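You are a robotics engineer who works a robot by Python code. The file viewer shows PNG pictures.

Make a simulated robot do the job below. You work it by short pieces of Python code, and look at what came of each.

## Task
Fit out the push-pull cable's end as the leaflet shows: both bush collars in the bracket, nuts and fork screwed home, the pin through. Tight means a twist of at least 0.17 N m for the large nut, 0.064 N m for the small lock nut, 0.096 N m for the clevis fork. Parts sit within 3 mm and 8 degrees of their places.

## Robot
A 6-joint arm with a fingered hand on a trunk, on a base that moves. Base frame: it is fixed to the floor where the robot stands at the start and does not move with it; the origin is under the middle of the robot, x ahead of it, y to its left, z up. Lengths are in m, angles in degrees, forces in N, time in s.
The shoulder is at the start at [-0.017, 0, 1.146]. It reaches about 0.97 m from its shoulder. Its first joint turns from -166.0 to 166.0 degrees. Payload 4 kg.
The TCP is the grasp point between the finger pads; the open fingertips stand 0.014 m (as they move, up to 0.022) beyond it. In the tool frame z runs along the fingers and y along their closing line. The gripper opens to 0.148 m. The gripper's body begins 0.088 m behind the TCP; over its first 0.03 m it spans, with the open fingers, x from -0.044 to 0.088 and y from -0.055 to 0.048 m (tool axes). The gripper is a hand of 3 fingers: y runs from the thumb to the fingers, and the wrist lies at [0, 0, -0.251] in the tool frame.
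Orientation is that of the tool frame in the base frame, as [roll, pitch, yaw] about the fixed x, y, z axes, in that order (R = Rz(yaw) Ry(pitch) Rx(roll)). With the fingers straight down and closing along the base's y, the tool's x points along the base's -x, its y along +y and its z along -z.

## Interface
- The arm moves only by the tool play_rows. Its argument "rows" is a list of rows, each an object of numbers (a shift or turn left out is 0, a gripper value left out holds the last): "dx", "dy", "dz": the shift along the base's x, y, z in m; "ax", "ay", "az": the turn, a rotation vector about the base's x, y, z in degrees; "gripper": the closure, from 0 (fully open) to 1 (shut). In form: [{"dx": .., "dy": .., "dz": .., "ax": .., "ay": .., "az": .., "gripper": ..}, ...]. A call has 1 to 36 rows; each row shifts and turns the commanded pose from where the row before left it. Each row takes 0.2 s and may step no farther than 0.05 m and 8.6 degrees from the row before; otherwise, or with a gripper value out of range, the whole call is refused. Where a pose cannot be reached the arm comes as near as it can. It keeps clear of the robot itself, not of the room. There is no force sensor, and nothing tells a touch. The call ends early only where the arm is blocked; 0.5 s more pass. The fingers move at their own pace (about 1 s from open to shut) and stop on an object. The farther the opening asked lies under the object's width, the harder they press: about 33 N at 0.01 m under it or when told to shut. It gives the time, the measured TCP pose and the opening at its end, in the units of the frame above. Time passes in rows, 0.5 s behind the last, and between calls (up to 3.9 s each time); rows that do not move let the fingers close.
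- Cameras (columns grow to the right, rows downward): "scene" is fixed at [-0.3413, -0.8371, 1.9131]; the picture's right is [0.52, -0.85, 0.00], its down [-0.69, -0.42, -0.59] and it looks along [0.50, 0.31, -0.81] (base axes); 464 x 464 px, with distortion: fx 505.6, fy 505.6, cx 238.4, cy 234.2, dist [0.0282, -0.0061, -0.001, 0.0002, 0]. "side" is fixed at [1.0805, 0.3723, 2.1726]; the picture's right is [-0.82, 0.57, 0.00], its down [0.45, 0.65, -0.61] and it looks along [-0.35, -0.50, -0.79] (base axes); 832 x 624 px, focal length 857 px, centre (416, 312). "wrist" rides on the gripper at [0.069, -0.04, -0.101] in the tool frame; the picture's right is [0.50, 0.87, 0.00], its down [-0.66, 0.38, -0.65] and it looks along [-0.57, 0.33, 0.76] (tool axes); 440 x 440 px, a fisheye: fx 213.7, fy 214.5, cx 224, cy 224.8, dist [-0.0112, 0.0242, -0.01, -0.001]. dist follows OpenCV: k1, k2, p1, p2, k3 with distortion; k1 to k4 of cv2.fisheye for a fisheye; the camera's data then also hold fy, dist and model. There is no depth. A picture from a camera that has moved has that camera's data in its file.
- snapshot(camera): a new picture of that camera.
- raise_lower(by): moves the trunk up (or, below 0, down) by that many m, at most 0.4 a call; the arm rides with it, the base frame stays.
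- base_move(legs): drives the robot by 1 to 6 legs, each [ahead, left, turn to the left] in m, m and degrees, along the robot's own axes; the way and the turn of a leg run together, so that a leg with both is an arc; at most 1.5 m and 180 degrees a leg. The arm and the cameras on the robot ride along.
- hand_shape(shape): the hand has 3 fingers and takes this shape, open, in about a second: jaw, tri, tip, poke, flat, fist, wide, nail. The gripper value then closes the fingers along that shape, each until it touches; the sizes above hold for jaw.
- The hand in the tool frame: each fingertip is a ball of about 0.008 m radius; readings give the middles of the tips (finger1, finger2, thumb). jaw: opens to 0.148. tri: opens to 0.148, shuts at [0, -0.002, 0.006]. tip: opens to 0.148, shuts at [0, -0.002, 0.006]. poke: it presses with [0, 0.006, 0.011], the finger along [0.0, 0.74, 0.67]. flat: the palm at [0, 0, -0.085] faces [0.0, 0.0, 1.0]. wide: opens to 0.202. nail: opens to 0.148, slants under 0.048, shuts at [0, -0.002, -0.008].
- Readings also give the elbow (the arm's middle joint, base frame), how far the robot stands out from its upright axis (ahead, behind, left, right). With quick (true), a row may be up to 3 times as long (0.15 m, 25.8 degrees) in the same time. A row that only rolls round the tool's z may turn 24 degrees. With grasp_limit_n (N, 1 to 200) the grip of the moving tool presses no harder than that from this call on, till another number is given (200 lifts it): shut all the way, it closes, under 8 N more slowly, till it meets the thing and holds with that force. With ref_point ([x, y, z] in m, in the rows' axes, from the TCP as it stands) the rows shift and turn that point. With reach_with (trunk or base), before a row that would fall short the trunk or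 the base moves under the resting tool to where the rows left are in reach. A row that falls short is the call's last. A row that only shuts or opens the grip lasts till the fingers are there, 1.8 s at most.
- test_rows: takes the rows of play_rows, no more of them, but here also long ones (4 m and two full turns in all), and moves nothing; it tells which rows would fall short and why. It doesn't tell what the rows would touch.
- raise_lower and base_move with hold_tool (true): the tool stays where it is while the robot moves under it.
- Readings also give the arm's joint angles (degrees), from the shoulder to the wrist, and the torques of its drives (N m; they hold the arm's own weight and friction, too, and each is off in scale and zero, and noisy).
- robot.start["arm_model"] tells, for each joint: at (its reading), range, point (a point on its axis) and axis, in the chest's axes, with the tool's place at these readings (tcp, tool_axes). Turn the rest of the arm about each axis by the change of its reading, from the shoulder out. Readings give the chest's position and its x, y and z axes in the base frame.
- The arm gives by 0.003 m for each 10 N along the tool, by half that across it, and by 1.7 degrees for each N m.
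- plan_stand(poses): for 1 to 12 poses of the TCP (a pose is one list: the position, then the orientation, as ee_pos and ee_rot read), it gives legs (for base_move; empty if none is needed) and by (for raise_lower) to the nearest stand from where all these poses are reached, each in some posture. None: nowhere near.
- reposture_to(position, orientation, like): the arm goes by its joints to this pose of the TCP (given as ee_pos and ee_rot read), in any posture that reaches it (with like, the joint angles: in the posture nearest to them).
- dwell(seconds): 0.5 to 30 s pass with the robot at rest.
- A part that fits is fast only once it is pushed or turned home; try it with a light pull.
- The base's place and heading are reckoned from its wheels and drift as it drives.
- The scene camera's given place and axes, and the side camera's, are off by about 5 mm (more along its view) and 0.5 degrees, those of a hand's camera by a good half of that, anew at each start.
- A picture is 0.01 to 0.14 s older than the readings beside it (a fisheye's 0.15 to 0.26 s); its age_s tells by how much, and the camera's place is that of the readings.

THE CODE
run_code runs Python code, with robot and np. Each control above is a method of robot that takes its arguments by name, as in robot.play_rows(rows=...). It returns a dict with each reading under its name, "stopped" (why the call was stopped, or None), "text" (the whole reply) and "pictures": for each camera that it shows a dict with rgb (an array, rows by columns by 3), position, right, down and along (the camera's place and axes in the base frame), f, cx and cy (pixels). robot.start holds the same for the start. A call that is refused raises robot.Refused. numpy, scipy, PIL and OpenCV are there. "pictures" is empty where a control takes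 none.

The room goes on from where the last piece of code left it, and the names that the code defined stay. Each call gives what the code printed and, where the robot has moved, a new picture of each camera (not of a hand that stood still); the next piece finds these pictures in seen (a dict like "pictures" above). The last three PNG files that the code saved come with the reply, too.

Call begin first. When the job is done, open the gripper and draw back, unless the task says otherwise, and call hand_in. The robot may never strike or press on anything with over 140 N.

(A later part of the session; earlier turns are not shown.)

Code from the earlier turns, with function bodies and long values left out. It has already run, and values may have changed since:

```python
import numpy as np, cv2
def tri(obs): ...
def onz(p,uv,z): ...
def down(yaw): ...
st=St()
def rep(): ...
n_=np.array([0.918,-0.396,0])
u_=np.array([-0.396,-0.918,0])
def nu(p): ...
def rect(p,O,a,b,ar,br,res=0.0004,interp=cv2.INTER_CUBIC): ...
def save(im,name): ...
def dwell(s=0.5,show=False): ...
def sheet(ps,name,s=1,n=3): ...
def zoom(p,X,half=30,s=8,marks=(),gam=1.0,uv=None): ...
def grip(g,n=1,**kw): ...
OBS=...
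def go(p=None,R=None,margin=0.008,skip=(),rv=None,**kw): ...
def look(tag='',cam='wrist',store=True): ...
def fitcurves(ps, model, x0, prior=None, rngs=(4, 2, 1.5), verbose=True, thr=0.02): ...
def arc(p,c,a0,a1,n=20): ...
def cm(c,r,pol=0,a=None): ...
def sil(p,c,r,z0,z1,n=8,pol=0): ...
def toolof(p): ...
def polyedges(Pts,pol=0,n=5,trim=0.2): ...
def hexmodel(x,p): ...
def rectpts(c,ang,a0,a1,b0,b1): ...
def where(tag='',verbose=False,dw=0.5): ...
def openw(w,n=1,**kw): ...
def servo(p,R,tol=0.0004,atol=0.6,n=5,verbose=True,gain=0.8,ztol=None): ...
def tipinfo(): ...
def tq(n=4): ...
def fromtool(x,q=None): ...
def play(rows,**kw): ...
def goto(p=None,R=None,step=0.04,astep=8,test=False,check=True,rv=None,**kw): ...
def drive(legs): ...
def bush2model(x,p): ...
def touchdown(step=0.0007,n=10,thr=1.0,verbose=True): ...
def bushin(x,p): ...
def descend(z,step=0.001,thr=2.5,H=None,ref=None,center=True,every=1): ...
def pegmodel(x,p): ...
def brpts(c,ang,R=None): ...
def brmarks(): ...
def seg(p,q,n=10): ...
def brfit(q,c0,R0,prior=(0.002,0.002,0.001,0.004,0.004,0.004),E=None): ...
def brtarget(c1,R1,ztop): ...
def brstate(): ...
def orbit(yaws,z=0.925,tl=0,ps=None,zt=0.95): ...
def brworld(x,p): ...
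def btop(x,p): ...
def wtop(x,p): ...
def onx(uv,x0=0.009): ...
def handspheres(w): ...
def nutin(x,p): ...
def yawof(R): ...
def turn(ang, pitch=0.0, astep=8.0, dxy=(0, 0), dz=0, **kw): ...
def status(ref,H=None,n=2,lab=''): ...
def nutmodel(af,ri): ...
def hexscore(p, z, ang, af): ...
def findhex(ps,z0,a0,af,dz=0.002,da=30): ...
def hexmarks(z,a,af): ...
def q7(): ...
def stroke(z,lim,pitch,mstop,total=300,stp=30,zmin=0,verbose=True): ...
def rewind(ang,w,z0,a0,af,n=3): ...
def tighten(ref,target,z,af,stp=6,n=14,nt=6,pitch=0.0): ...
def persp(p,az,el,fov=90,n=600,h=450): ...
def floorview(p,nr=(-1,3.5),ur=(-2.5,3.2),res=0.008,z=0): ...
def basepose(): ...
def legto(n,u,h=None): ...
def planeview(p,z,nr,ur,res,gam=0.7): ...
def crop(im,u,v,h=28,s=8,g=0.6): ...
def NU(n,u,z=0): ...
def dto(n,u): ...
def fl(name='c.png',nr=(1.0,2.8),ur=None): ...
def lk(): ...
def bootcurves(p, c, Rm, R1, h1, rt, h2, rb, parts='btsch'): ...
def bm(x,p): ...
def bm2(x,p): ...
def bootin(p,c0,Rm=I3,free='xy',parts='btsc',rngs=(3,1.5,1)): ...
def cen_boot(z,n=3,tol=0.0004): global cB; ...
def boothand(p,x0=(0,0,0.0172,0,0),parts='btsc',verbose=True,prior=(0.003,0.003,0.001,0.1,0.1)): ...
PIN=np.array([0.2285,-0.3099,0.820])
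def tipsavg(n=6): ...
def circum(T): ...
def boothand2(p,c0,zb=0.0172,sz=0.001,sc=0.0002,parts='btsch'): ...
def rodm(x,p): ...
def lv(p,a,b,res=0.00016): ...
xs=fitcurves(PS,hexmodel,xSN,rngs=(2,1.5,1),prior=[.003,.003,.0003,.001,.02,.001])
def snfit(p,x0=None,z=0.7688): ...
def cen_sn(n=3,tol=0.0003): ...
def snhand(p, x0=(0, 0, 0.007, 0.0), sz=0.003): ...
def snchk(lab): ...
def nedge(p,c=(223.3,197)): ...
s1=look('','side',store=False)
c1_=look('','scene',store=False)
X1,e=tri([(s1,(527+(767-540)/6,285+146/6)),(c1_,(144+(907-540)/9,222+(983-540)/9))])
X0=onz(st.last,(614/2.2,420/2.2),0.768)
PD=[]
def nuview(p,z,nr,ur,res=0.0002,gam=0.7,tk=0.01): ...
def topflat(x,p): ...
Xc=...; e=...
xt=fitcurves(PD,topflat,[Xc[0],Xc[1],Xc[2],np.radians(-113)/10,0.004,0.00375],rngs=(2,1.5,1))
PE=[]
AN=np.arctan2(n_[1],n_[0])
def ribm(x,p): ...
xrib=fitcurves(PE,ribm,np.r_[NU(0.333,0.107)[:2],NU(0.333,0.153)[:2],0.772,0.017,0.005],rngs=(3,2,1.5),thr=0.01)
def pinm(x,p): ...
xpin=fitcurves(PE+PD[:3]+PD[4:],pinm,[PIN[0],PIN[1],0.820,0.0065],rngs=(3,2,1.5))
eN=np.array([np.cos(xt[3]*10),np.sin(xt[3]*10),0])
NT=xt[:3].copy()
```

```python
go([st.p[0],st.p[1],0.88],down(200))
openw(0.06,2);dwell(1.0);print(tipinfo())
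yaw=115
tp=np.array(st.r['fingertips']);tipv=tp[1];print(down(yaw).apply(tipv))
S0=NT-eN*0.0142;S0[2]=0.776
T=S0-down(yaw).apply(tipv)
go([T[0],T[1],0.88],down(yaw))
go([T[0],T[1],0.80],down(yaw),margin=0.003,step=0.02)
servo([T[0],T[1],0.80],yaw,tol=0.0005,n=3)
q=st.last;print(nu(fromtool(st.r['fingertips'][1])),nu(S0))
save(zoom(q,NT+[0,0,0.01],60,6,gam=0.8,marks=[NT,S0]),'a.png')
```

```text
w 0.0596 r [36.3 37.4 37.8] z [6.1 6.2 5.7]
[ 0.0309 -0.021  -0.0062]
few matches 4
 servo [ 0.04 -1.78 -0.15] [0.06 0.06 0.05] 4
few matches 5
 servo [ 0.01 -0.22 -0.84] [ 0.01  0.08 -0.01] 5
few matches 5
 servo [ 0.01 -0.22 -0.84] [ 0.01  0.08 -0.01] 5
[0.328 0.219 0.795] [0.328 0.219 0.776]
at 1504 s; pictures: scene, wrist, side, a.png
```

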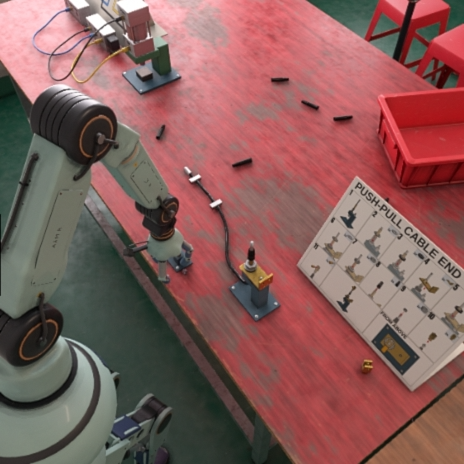

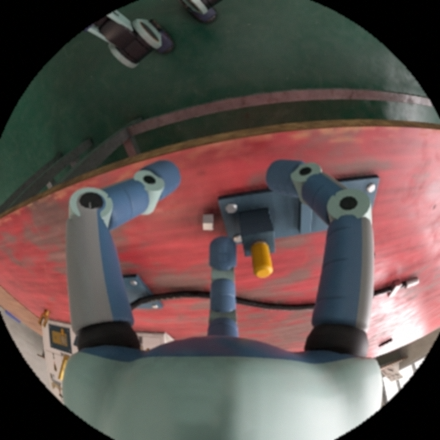

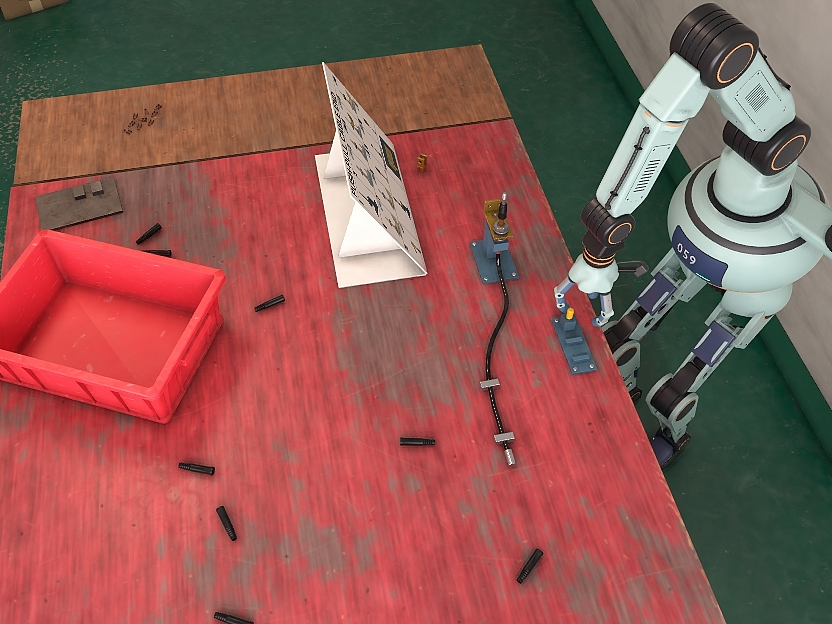

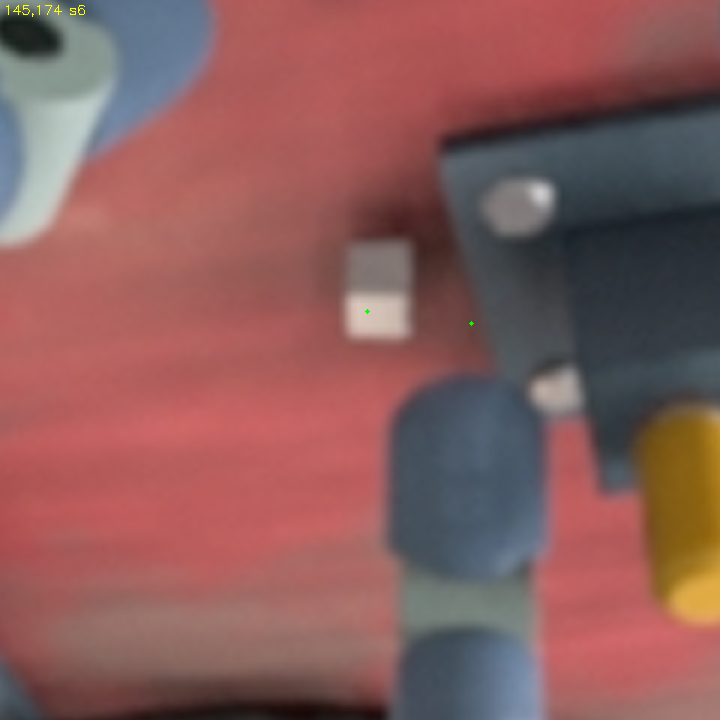

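```python
play([dict(dx=-eN[0]*0.002,dy=-eN[1]*0.002)])
ref=tq(2)
play([dict(dz=-0.005)]*3);F,M=status(ref)
play([dict(dz=-0.0015)]*2);F,M=status(ref)
q=st.last;print(nu(fromtool(st.r['fingertips'][1])))
save(zoom(q,NT+[0,0,0.005],45,8,gam=0.8,marks=[NT,S0]),'a.png')
```

```text
few matches 1
 q7 -31.7 yaw 115.0/115.0 cmdz 0.7850 z 0.7866 xy [-62.3 212.5] F [ 1.5 -0.1 -1.7] M7 -0.005 w 0.0596 r [36.3 37.4 37.8] z [6.1 6.2 5.7]
few matches 0
 q7 -31.7 yaw 115.0/115.0 cmdz 0.7820 z 0.7828 xy [-63.  210.9] F [ 1.4 -0.1 -0.8] M7 -0.030 w 0.0597 r [36.3 37.4 37.8] z [6.1 6.2 5.7]
[0.328 0.219 0.777]
at 1508 s; pictures: scene, wrist, side, a.png
```

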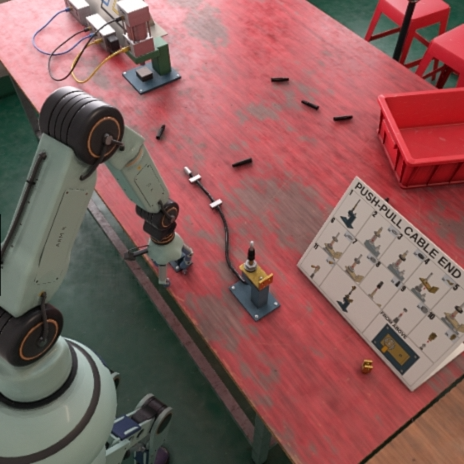

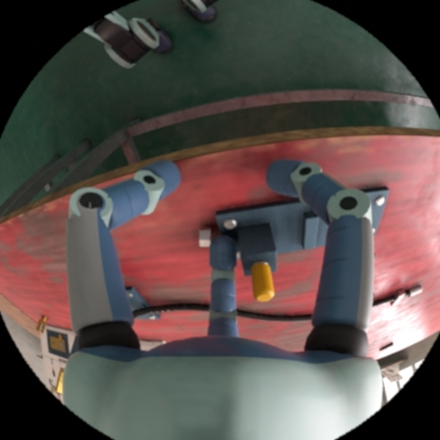

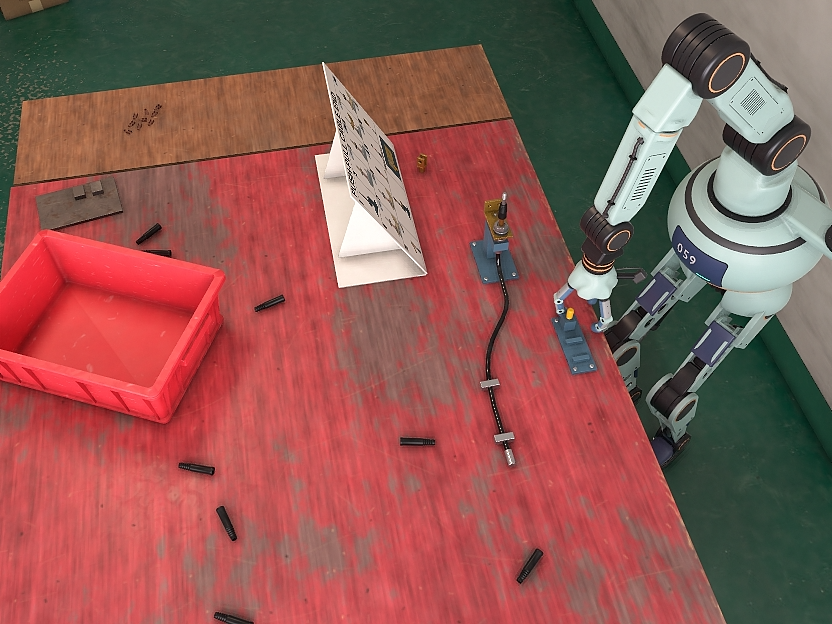

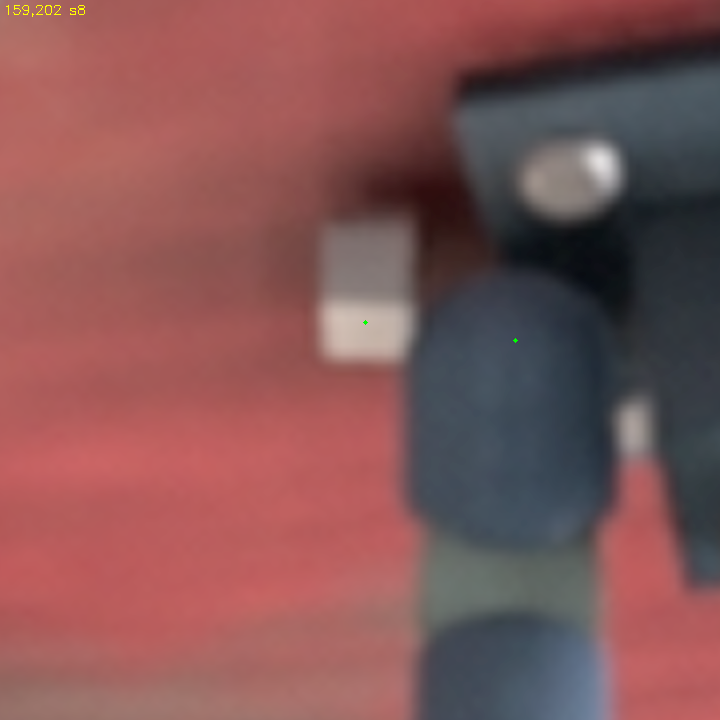

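```python
fd=np.array([np.cos(np.radians(yaw-150)),np.sin(np.radians(yaw-150)),0])
play([dict(dx=-fd[0]*0.0015,dy=-fd[1]*0.0015,dz=-0.0005)])
ims=[]
def stepv(d,dz=0,n=1):
    play([dict(dx=eN[0]*d/n,dy=eN[1]*d/n,dz=dz/n)]*n);dwell(0.5);p=look('',store=False);ims.append(zoom(p,None,36,5,uv=(208,240),gam=0.8))
stepv(0.003,0,2);stepv(0.003,0.0012,2);stepv(0.003,0.0010,2);stepv(0.003,0.0003,2)
sheet(ims,'a.png',n=4)
```

```text
at 1514 s; pictures: scene, wrist, side, a.png
```

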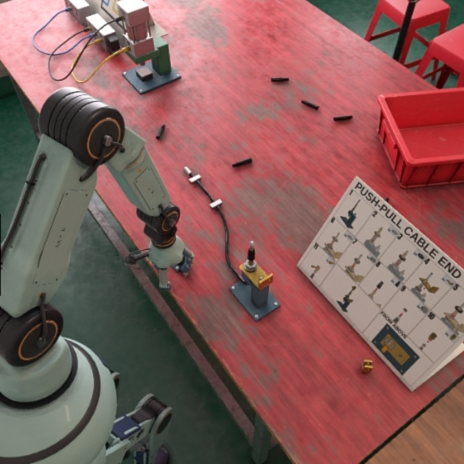

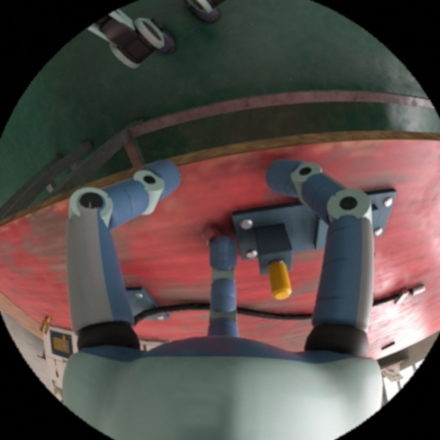

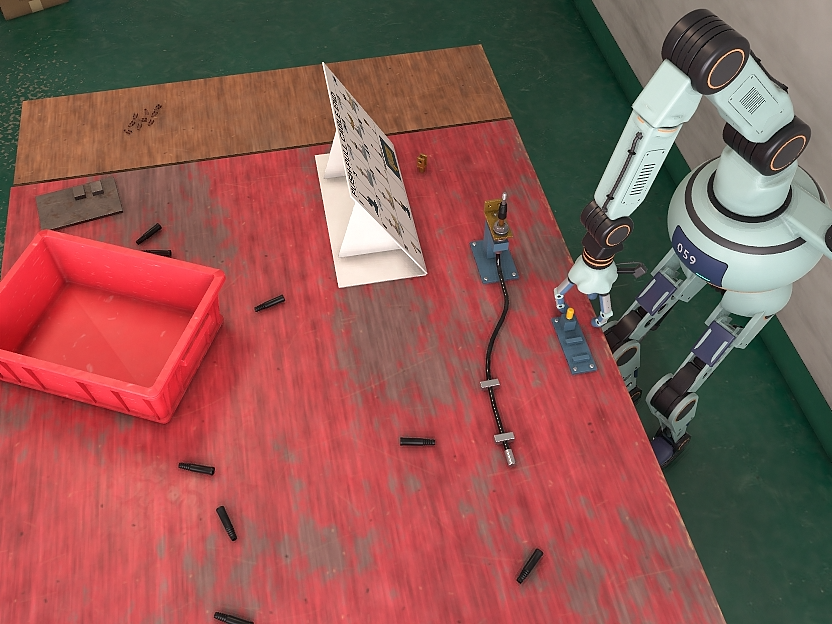

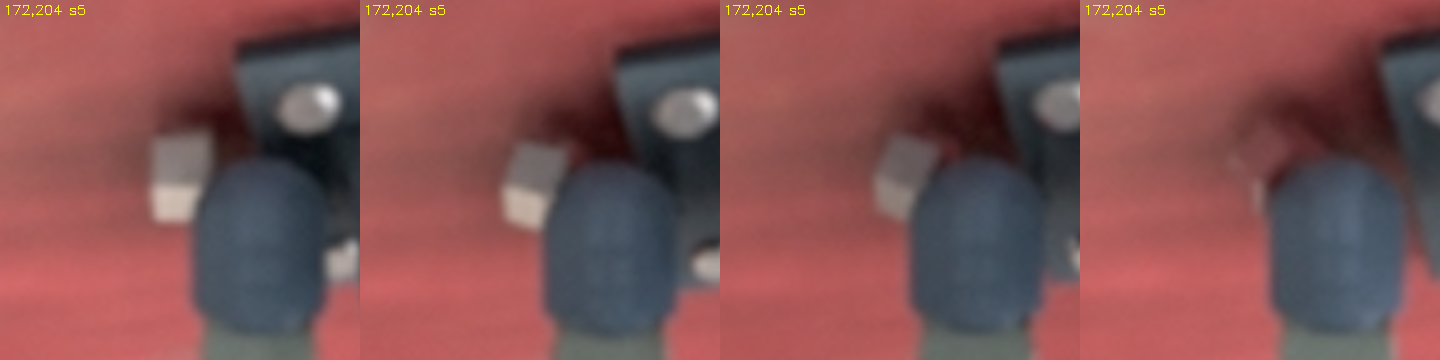

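```python
ims=[]
stepv(0.002,0.002,2);stepv(0.001,0.004,2);stepv(0,0.012,2)
sheet(ims,'a.png',n=3)
```

```text
at 1517 s; pictures: scene, wrist, side, a.png
```

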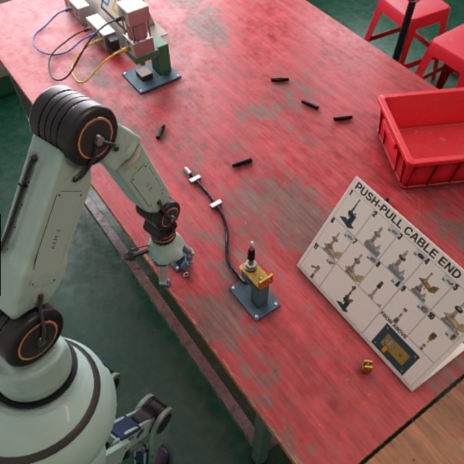

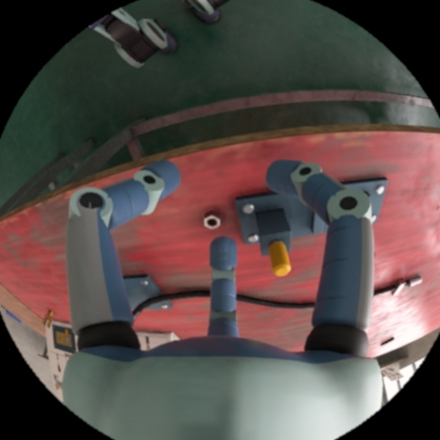

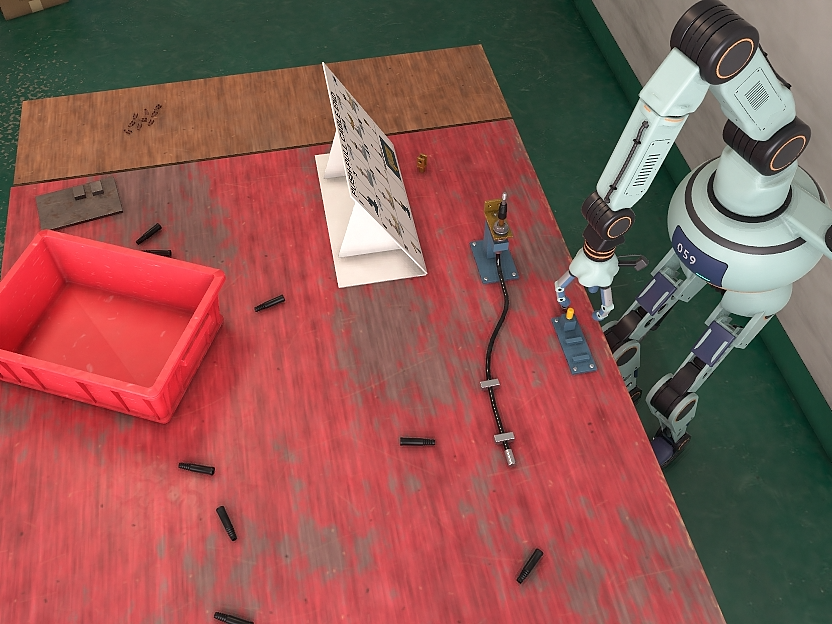

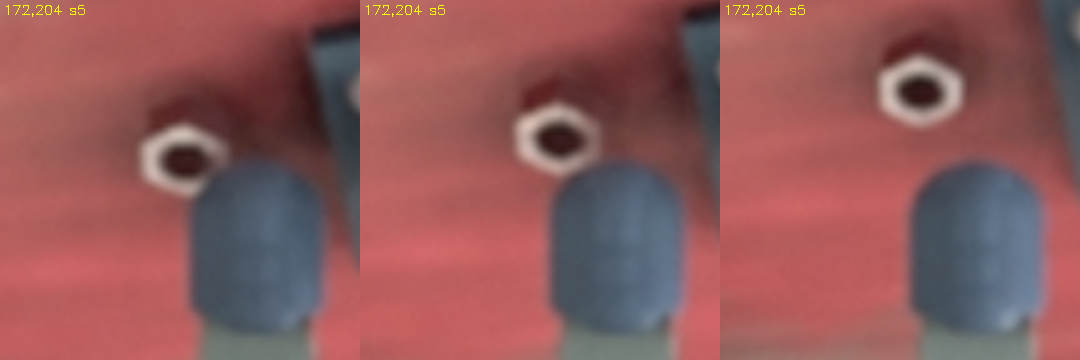

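```python
where();SN=onz(st.last,(212,222),0.7688);print(nu(SN))
go([st.p[0],st.p[1],0.86],margin=0.003,step=0.02)
openw(0.045)
go([SN[0],SN[1],0.86],down(25))
PS=[]
for y in (-35,25):
    go([SN[0],SN[1],0.84],down(y));where();PS.append(st.last);print(st.last['n'])
xs0=xs.copy()
xs=fitcurves(PS[:1],hexmodel,[SN[0],SN[1],0.7688,0.0133,np.radians(-125)/10,0.0041],rngs=(4,2,1.5,1),prior=[.003,.003,.0001,.0002,.03,.0002]);print(nu(xs[:3]),np.degrees(xs[4]*10))
sheet([zoom(p,SN,30,8,marks=[c[0] for c in hexmodel(xs,p)]) for p in PS],'a.png',n=2);rep()
```

```text
few matches 0
[0.323 0.242 0.769]
71
124
fit [ 0.2003 -0.3517  0.7688  0.0134 -0.2187  0.0039] med 0.09 n 84
[0.323 0.244 0.769] -125.28232723170468
t 1527.7 pos [0.2659, -0.37, 0.84] rot [179.9, 0.1, 19.9] w 0.0456 | cmd [ 0.2009 -0.3507  0.84  ] [180.   0.  25.] 
  q [10.5, 20.9, 0.0, 125.7, 3.6, 24.2, 52.1] tq [0.32, -16.02, 0.08, -3.46, 0.04, 0.03, 0.04] tips [[0.0264, 0.0147, 0.0064], [-0.0257, 0.0147, 0.0066], [0.0001, -0.0307, 0.0057]]
at 1528 s; pictures: scene, wrist, side, a.png
```

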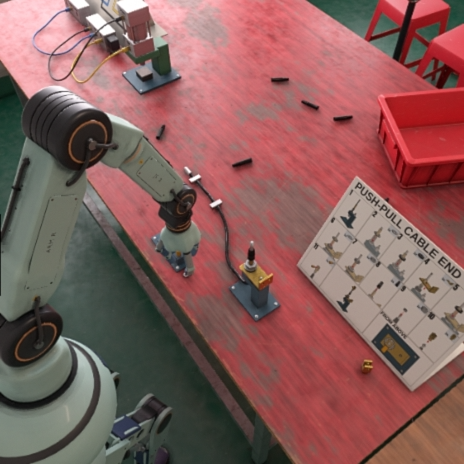

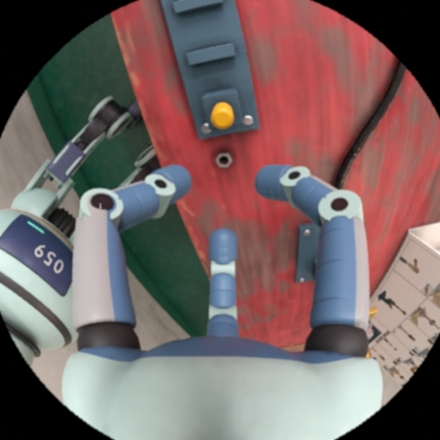

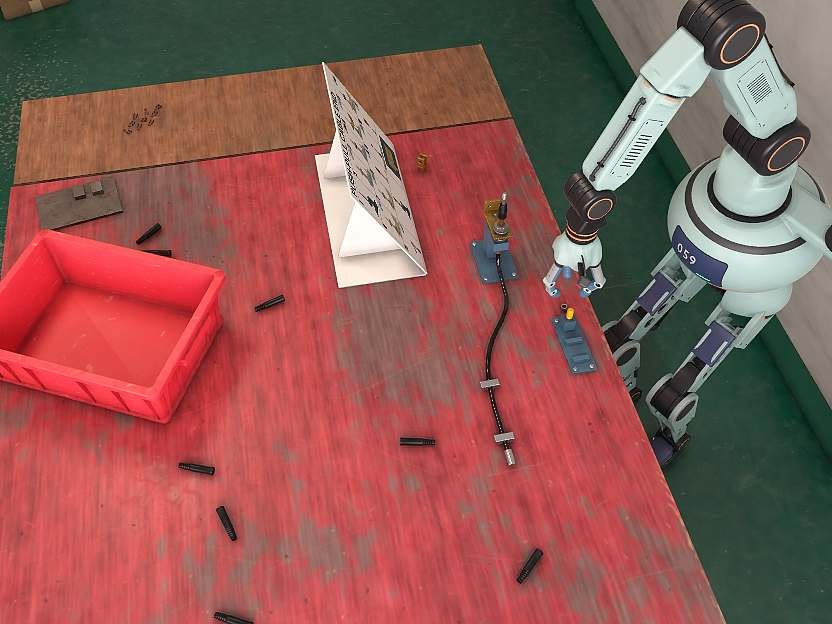

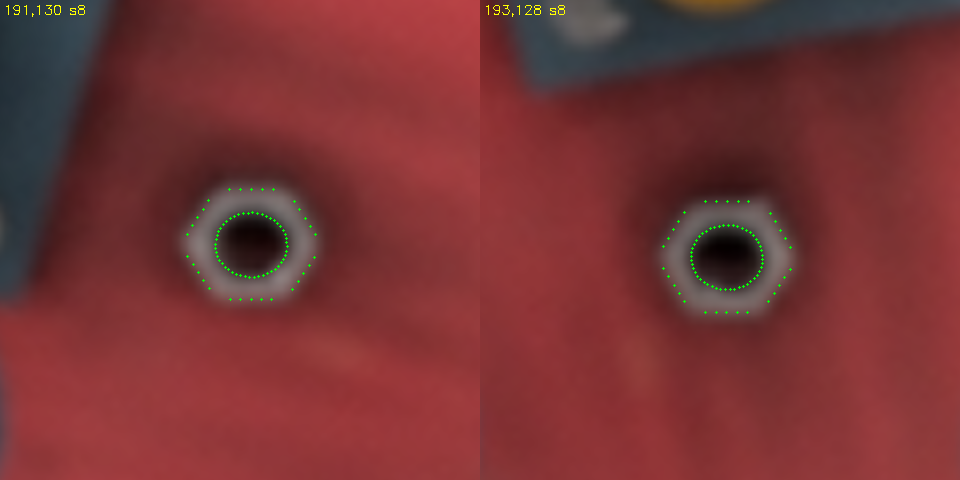

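```python
for uv in [(405,65),(380,130),(348,180)]: print(nu(onz(PS[1],uv,0.766)))
openw(0.024);dwell(1.0);print(tipinfo())
SN=xs[:3].copy()
go([SN[0],SN[1],0.80],down(24.7),margin=0.003,step=0.01)
cen_sn(2)
goto([st.p[0],st.p[1],0.7785],step=0.006)
cen_sn(2)
t,ref=touchdown(0.0007,8,1.2)
cen_sn(0)
save(zoom(st.last,SN,50,7),'a.png');print(tipinfo())
```

```text
[0.51  0.162 0.766]
[0.48  0.231 0.766]
[0.447 0.285 0.766]
w 0.0236 r [19.7 19.6 19.6] z [5.5 6.5 6.4]
off [2.2  1.33] z 0.7987 40 [179.8   0.2  24.9]
off [0.28 0.15] z 0.7992 42 [179.9   0.2  24.8]
off [0.27 0.2 ] z 0.7992 42 [179.9   0.2  24.8]
off [-1.24  0.18] z 0.7777 15 [179.8   0.1  24.8]
off [0.41 0.14] z 0.7771 15 [179.8   0.1  24.9]
off [0.39 0.1 ] z 0.7772 15 [179.8   0.1  24.9]
0.7778 [ 0.1998 -0.3519  0.7772] [-0.01 -0.09 -0.13 -0.01  0.02 -0.01]
0.7771 [ 0.1997 -0.3517  0.7762] [ 0.54 -0.22 -0.36  0.06  0.15 -0.  ]
0.7764 [ 0.1996 -0.3516  0.7757] [ 0.   -0.17  1.11  0.17  0.03  0.  ]
0.7757 [ 0.1995 -0.3513  0.7755] [ 0.27  0.01  1.93  0.09  0.09 -0.01]
off [ 0.24 -0.42] z 0.7753 15 [179.9   0.2  24.8]
w 0.0246 r [19.7 20.3 20.1] z [5.5 6.1 5.7]
at 1545 s; pictures: scene, wrist, side, a.png
```

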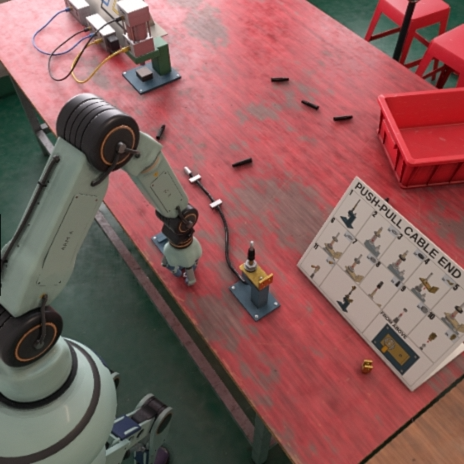

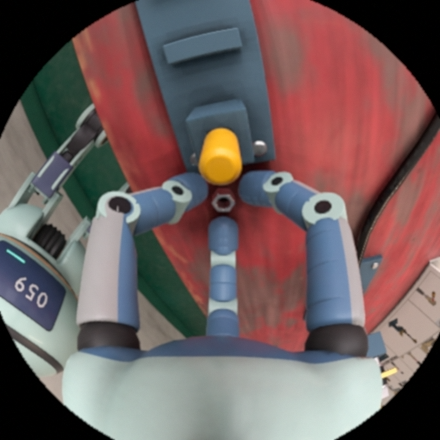

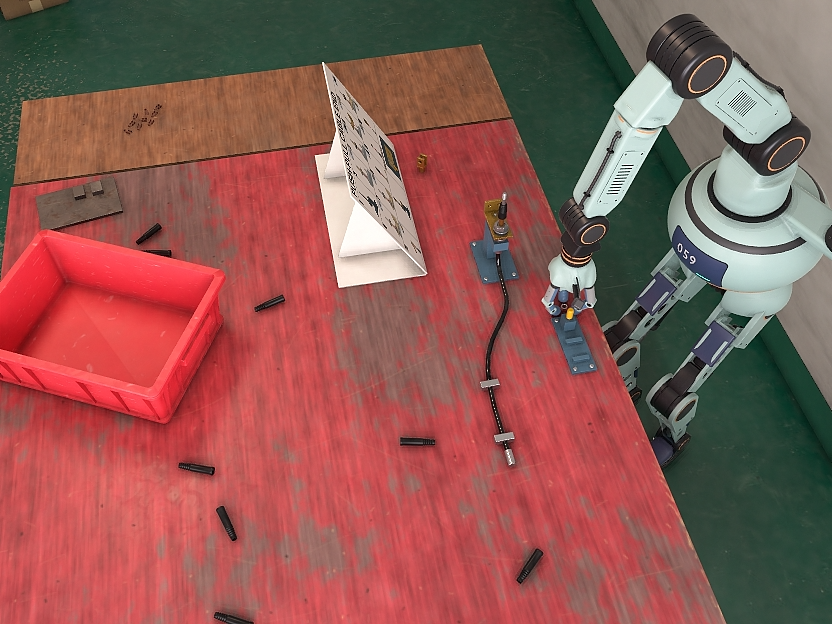

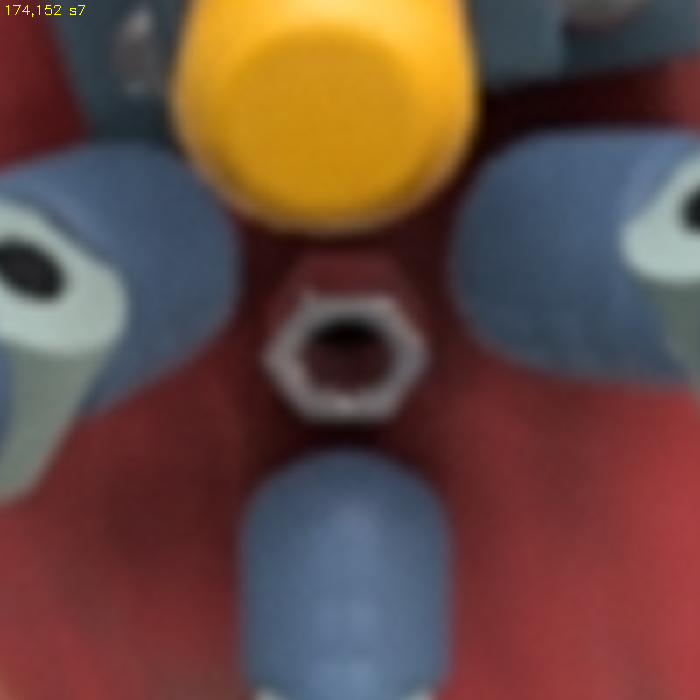

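```python
PIN=xpin[:3].copy()
OBS['pin']=((PIN[0],PIN[1],0.76),(PIN[0],PIN[1],0.8135),0.0075)
OBS['block']=((PIN[0],PIN[1],0.76),(PIN[0],PIN[1],0.783),0.017)
ims=[]
def chk(lab=''):
    dwell(0.5);p=look('',store=False);ims.append(zoom(p,None,22,7,uv=(223,201),gam=0.7))
    try: e=nedge(p)
    except Exception: e=None
    print(lab,st.r['time'],e,tipinfo())
    if st.r['grip_width']<0.006: sheet(ims,'a.png',n=4);raise Exception('nut lost')
grip(1.0,grasp_limit_n=5);chk('shut')
play([dict(dz=0.0015)]*4);chk('lift');zc=st.p[2]
go(NU(0.34,0.262,zc),step=0.004,margin=0.003,skip=('table',));chk('1')
go(NU(0.395,0.262,zc),down(6.7),step=0.005,astep=2,margin=0.003,skip=('table',));chk('2')
go(NU(0.395,0.185,zc),step=0.005,margin=0.003,skip=('table',));chk('3')
go(NU(0.385,0.109,zc),step=0.005,margin=0.003,skip=('table',));chk('4')
sheet(ims,'a.png',n=3)
```

```text
shut 1545.9 (np.float64(192.9), np.float64(194.7)) w 0.0105 r [12.8 12.1 12.6] z [5.5 6.3 4.3]
lift 1547.4 (np.float64(192.9), np.float64(194.6)) w 0.0106 r [12.8 12.1 12.6] z [5.5 6.3 4.3]
1 1549.7 (np.float64(192.4), np.float64(193.8)) w 0.0106 r [12.8 12.1 12.6] z [5.5 6.3 4.3]
2 1552.7 (np.float64(192.3), np.float64(193.7)) w 0.0116 r [12.1 11.5 13.2] z [5.6 5.8 4.9]
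3 1556.7 (np.float64(192.3), np.float64(193.7)) w 0.0120 r [12.7 11.3 13.2] z [5.3 4.9 4.9]
4 1560.9 (np.float64(192.3), np.float64(193.7)) w 0.0107 r [13.2 11.3 11. ] z [5.7 4.9 5.9]
at 1561 s; pictures: scene, wrist, side, a.png
```

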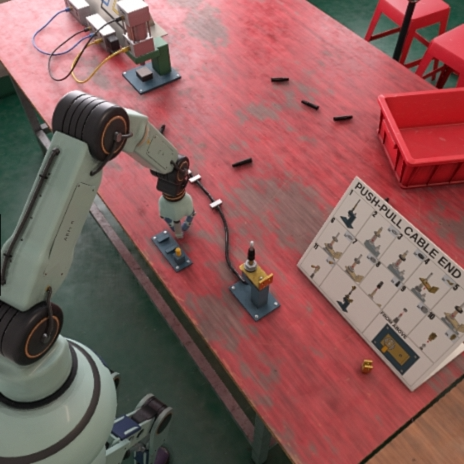

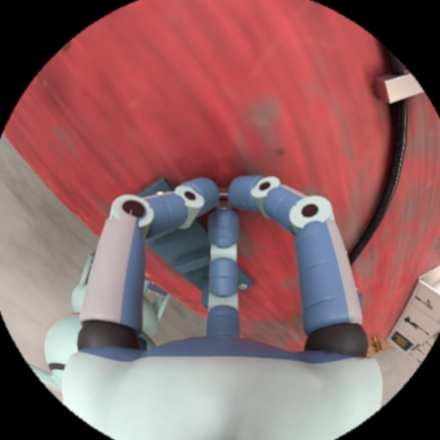

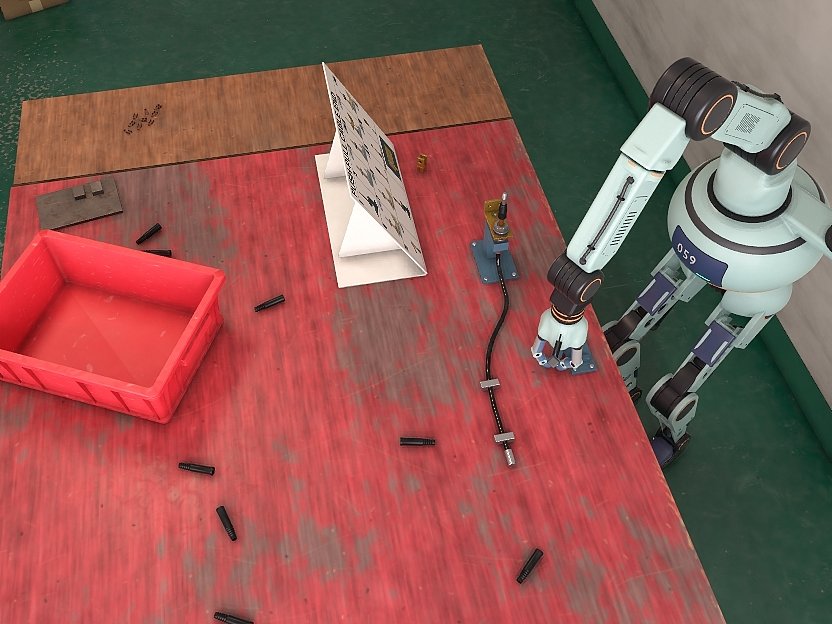

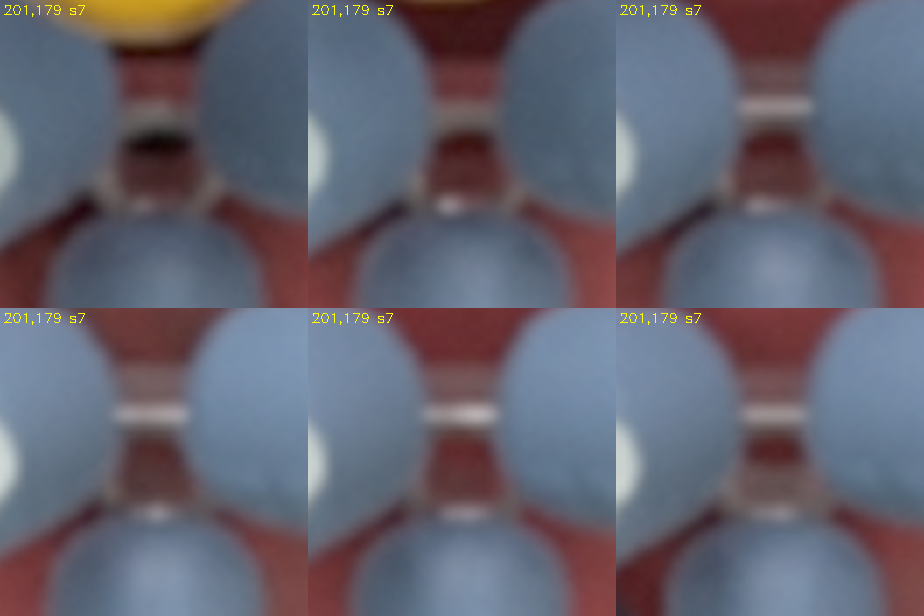

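```python
ims=[]
RB=np.r_[xrib[0:2],xrib[4]]+n_*(xrib[5]-0.0065)
goto([st.p[0],st.p[1],0.7945],step=0.004)
goto([RB[0],RB[1],0.7945],step=0.005)
servo([RB[0],RB[1],0.7935],6.7,tol=0.0005,n=3,ztol=0.001);chk('over')
t,ref=touchdown(0.0008,8,1.0);chk('down')
sheet(ims,'a.png',n=3)
q=st.last;save(zoom(q,RB,45,8,gam=0.7,marks=[c[0] for c in ribm(xrib,q)]),'b.png')
```

```text
servo [-0.04  2.44  0.6 ] [ 0.22  0.11 -0.  ] 84
 servo [ 0.79 -0.23 -0.4 ] [ 0.29  0.07 -0.02] 86
 servo [ 0.76 -0.26 -0.39] [ 0.29  0.07 -0.01] 86
over 1567.2 (np.float64(192.3), np.float64(193.7)) w 0.0103 r [7.5 7.4 8.9] z [4.4 3.  4.2]
0.7927 [ 0.2715 -0.2358  0.7952] [-0.37  0.38  2.68 -0.01 -0.   -0.  ]
down 1570.2 None w 0.0000 r [8.2 6.9 7.1] z [5.8 6.3 6. ]
Traceback (most recent call last):
  File "code133", line 6, in <module>
    t,ref=touchdown(0.0008,8,1.0);chk('down')
                                  ~~~^^^^^^^^
  File "code132", line 10, in chk
    if st.r['grip_width']<0.006: sheet(ims,'a.png',n=4);raise Exception('nut lost')
                                                        ^^^^^^^^^^^^^^^^^^^^^^^^^^^
Exception: nut lost
at 1570 s; pictures: scene, wrist, side, a.png
```

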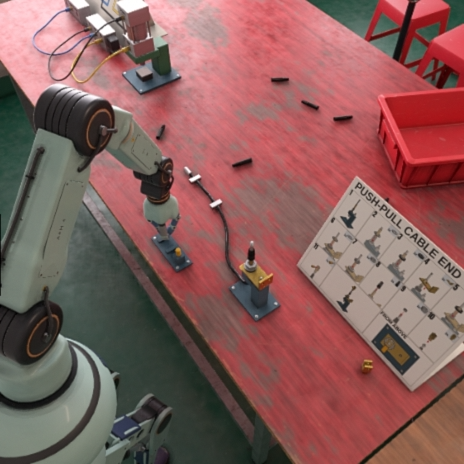

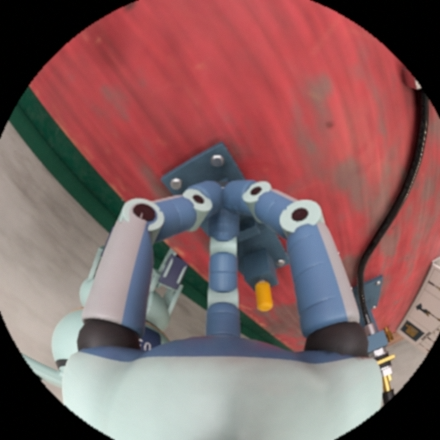

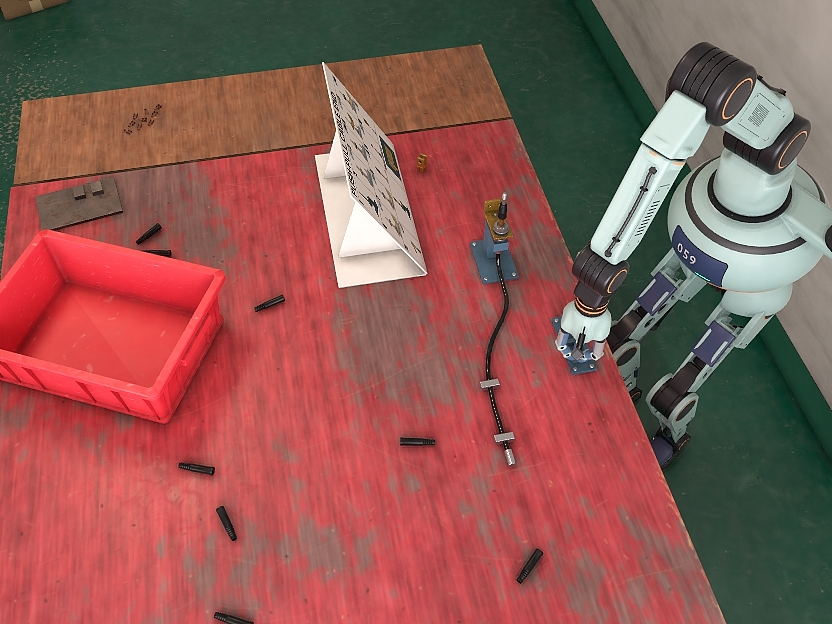

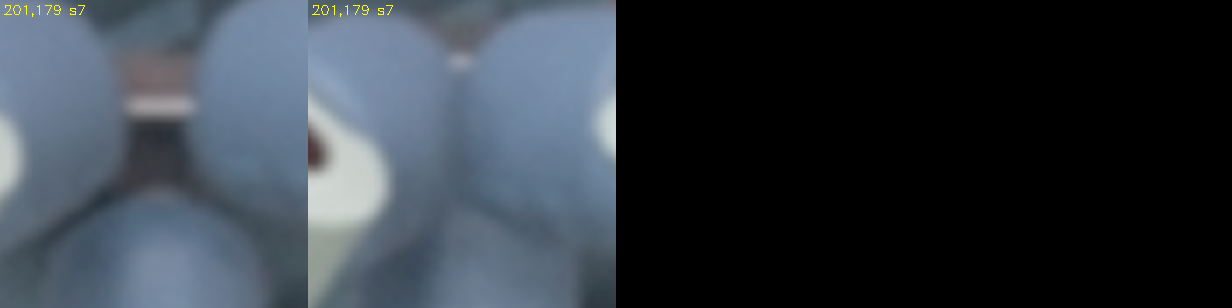

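```python
play([dict(dz=0.002)]*4)
openw(0.03);dwell(1.0)
t,R=where();q=st.last;print(t,tipinfo())
save(zoom(q,RB+[0,0,0.004],45,8,gam=0.7,marks=[c[0] for c in ribm(xrib,q)]),'b.png')
```

```text
[ 0.2718 -0.2358  0.8011] w 0.0295 r [22.6 22.7 22.7] z [5.3 5.9 6.1]
at 1574 s; pictures: scene, wrist, side, b.png
```

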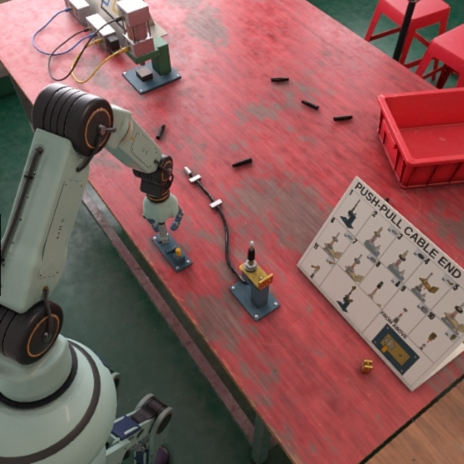

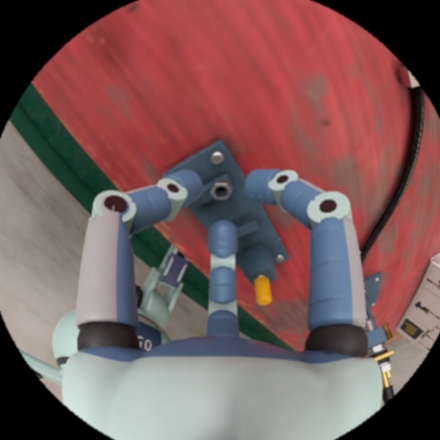

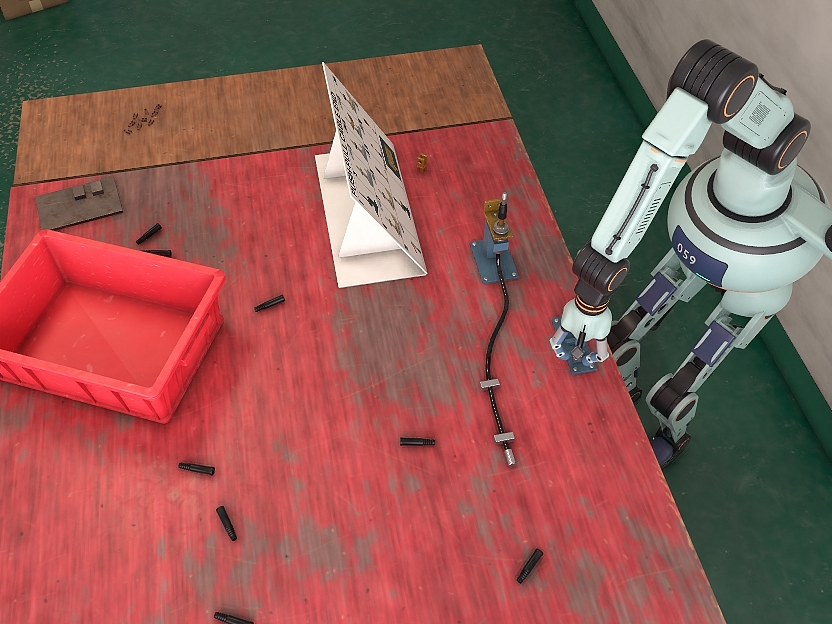

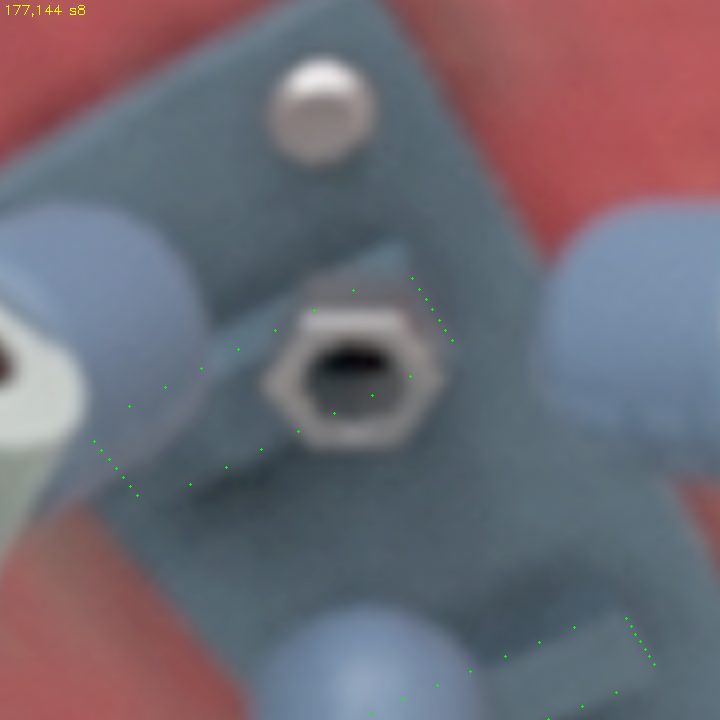

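```python
ZN=0.7746+0.0078
xs=fitcurves([q],hexmodel,[RB[0],RB[1],ZN,0.0133,np.radians(6.7+30)/10,0.004],rngs=(4,2,1.5,1),prior=[.003,.003,.0001,.0002,.03,.0002]);print(nu(xs[:3]),np.degrees(xs[4]*10),nu(RB))
def snfit(p,x0=None,z=None):
    x0=[xs[0],xs[1],xs[4]] if x0 is None else x0
    return fitcurves([p],lambda x,p:hexmodel(np.r_[x[:2],xs[2],xs[3],x[2],xs[5]],p),x0,rngs=(3,1.5,1),verbose=False)
yw=np.degrees(xs[4]*10)-30
openw(0.024);dwell(1.0);print(tipinfo())
goto([st.p[0],st.p[1],0.7905],down(yw),step=0.005)
cen_sn(2)
t,R=toolof(st.last)
ref=tq(2)
play([dict(dz=(0.7853-t[2])/2)]*2);cen_sn(2);F,M=status(ref)
q=st.last;save(zoom(q,RB+[0,0,0.004],45,8,gam=0.7,marks=[c[0] for c in ribm(xrib,q)]),'b.png')
```

```text
fit [ 0.2716 -0.2345  0.7824  0.0133  0.0662  0.0042] med 0.19 n 84
[0.342 0.108 0.782] 37.958157477931465 [0.343 0.109 0.775]
w 0.0244 r [19.8 19.1 20. ] z [6.2 6.5 6.4]
off [-0.25  0.98] z 0.7903 71 [179.7  -0.    7.9]
off [-0.3   1.01] z 0.7903 71 [179.7  -0.    8. ]
off [-0.71 -0.5 ] z 0.7905 71 [179.8   0.1   8. ]
off [0.61 0.32] z 0.7857 73 [179.8  -0.    7.9]
off [0.53 0.28] z 0.7858 73 [179.8  -0.    7.9]
off [-0.21 -0.27] z 0.7858 69 [179.8   0.1   8. ]
 q7 90.8 yaw 8.0/8.0 cmdz 0.7853 z 0.7858 xy [ 25.5 286.5] F [-0.3 -0.1 -0.1] M7 0.030 w 0.0244 r [19.8 19.1 20. ] z [6.2 6.5 6.4]
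at 1584 s; pictures: scene, wrist, side, b.png
```

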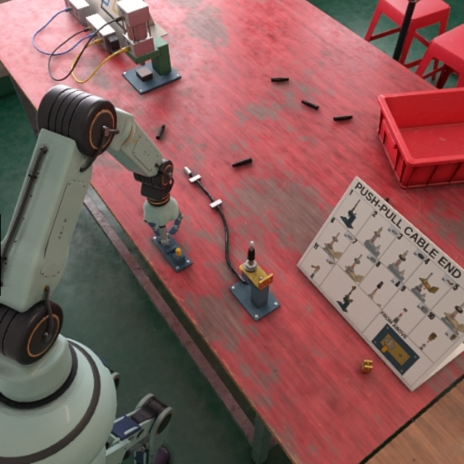

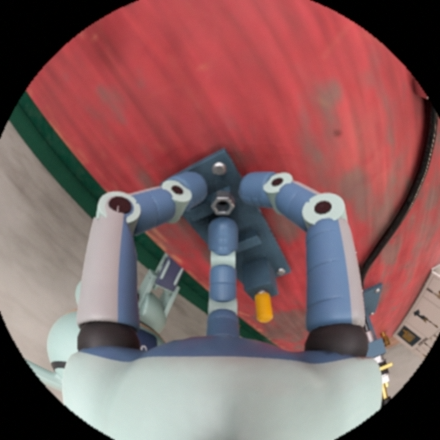

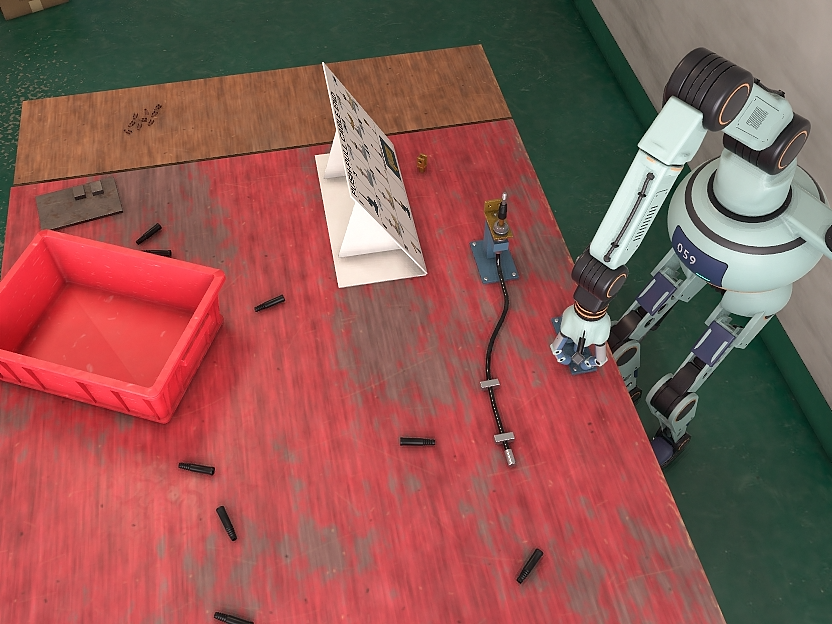

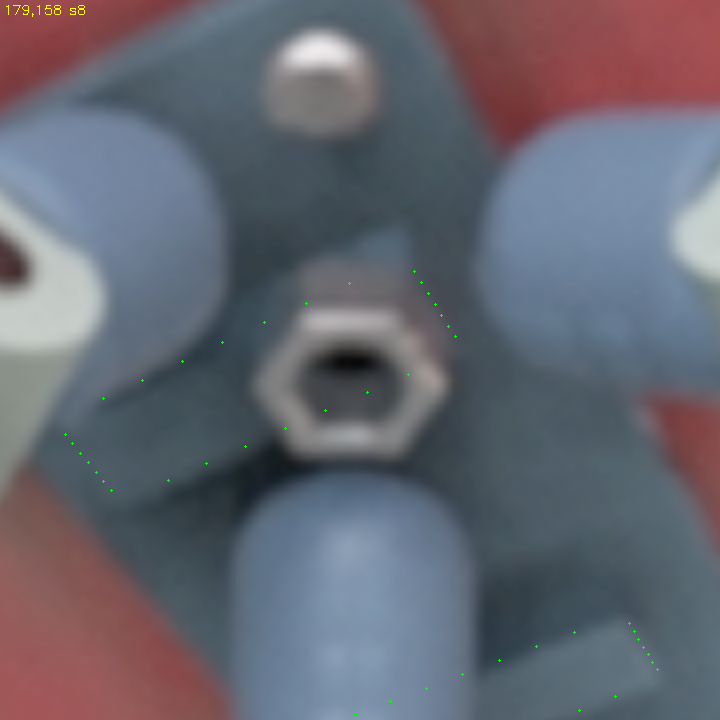

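```python
ims=[]
play([dict(dz=-0.0008)]);t,R=where();print(t)
grip(1.0,grasp_limit_n=5);chk('shut')
play([dict(dz=0.001)]*6);chk('lift')
goto(NU(0.40,0.109,st.p[2]),step=0.008);chk('out')
goto(NU(0.40,0.109,0.782),step=0.008);chk('low')
for k in range(3):
    goto(NU(0.40,0.04,0.782),down(60),step=0.025);goto(NU(0.40,0.12,0.782),down(8),step=0.025);chk(f'shake{k}')
    dwell(3)
sheet(ims,'a.png',n=4)
```

```text
[ 0.2719 -0.2343  0.7847]
shut 1586.2 (np.float64(198.9), np.float64(199.9)) w 0.0110 r [12.2 13.1 12. ] z [5.1 5.1 5.2]
lift 1588.3 (np.float64(198.9), np.float64(199.9)) w 0.0110 r [12.2 13.1 12. ] z [5.1 5.1 5.2]
out 1590.8 (np.float64(198.8), np.float64(199.9)) w 0.0110 r [12.2 13.1 12. ] z [5.1 5.1 5.2]
low 1591.9 (np.float64(198.8), np.float64(199.9)) w 0.0110 r [12.2 13.1 12. ] z [5.1 5.1 5.2]
shake0 1596.1 (np.float64(198.8), np.float64(199.9)) w 0.0110 r [12.2 13.1 12. ] z [5.1 5.1 5.2]
shake1 1603.1 (np.float64(198.8), np.float64(199.9)) w 0.0108 r [12.2 12.3 11.7] z [5.1 5.3 6.1]
shake2 1610.4 (np.float64(198.8), np.float64(199.9)) w 0.0102 r [12.2 13.2 11.7] z [5.1 6.4 6.1]
at 1613 s; pictures: scene, wrist, side, a.png
```

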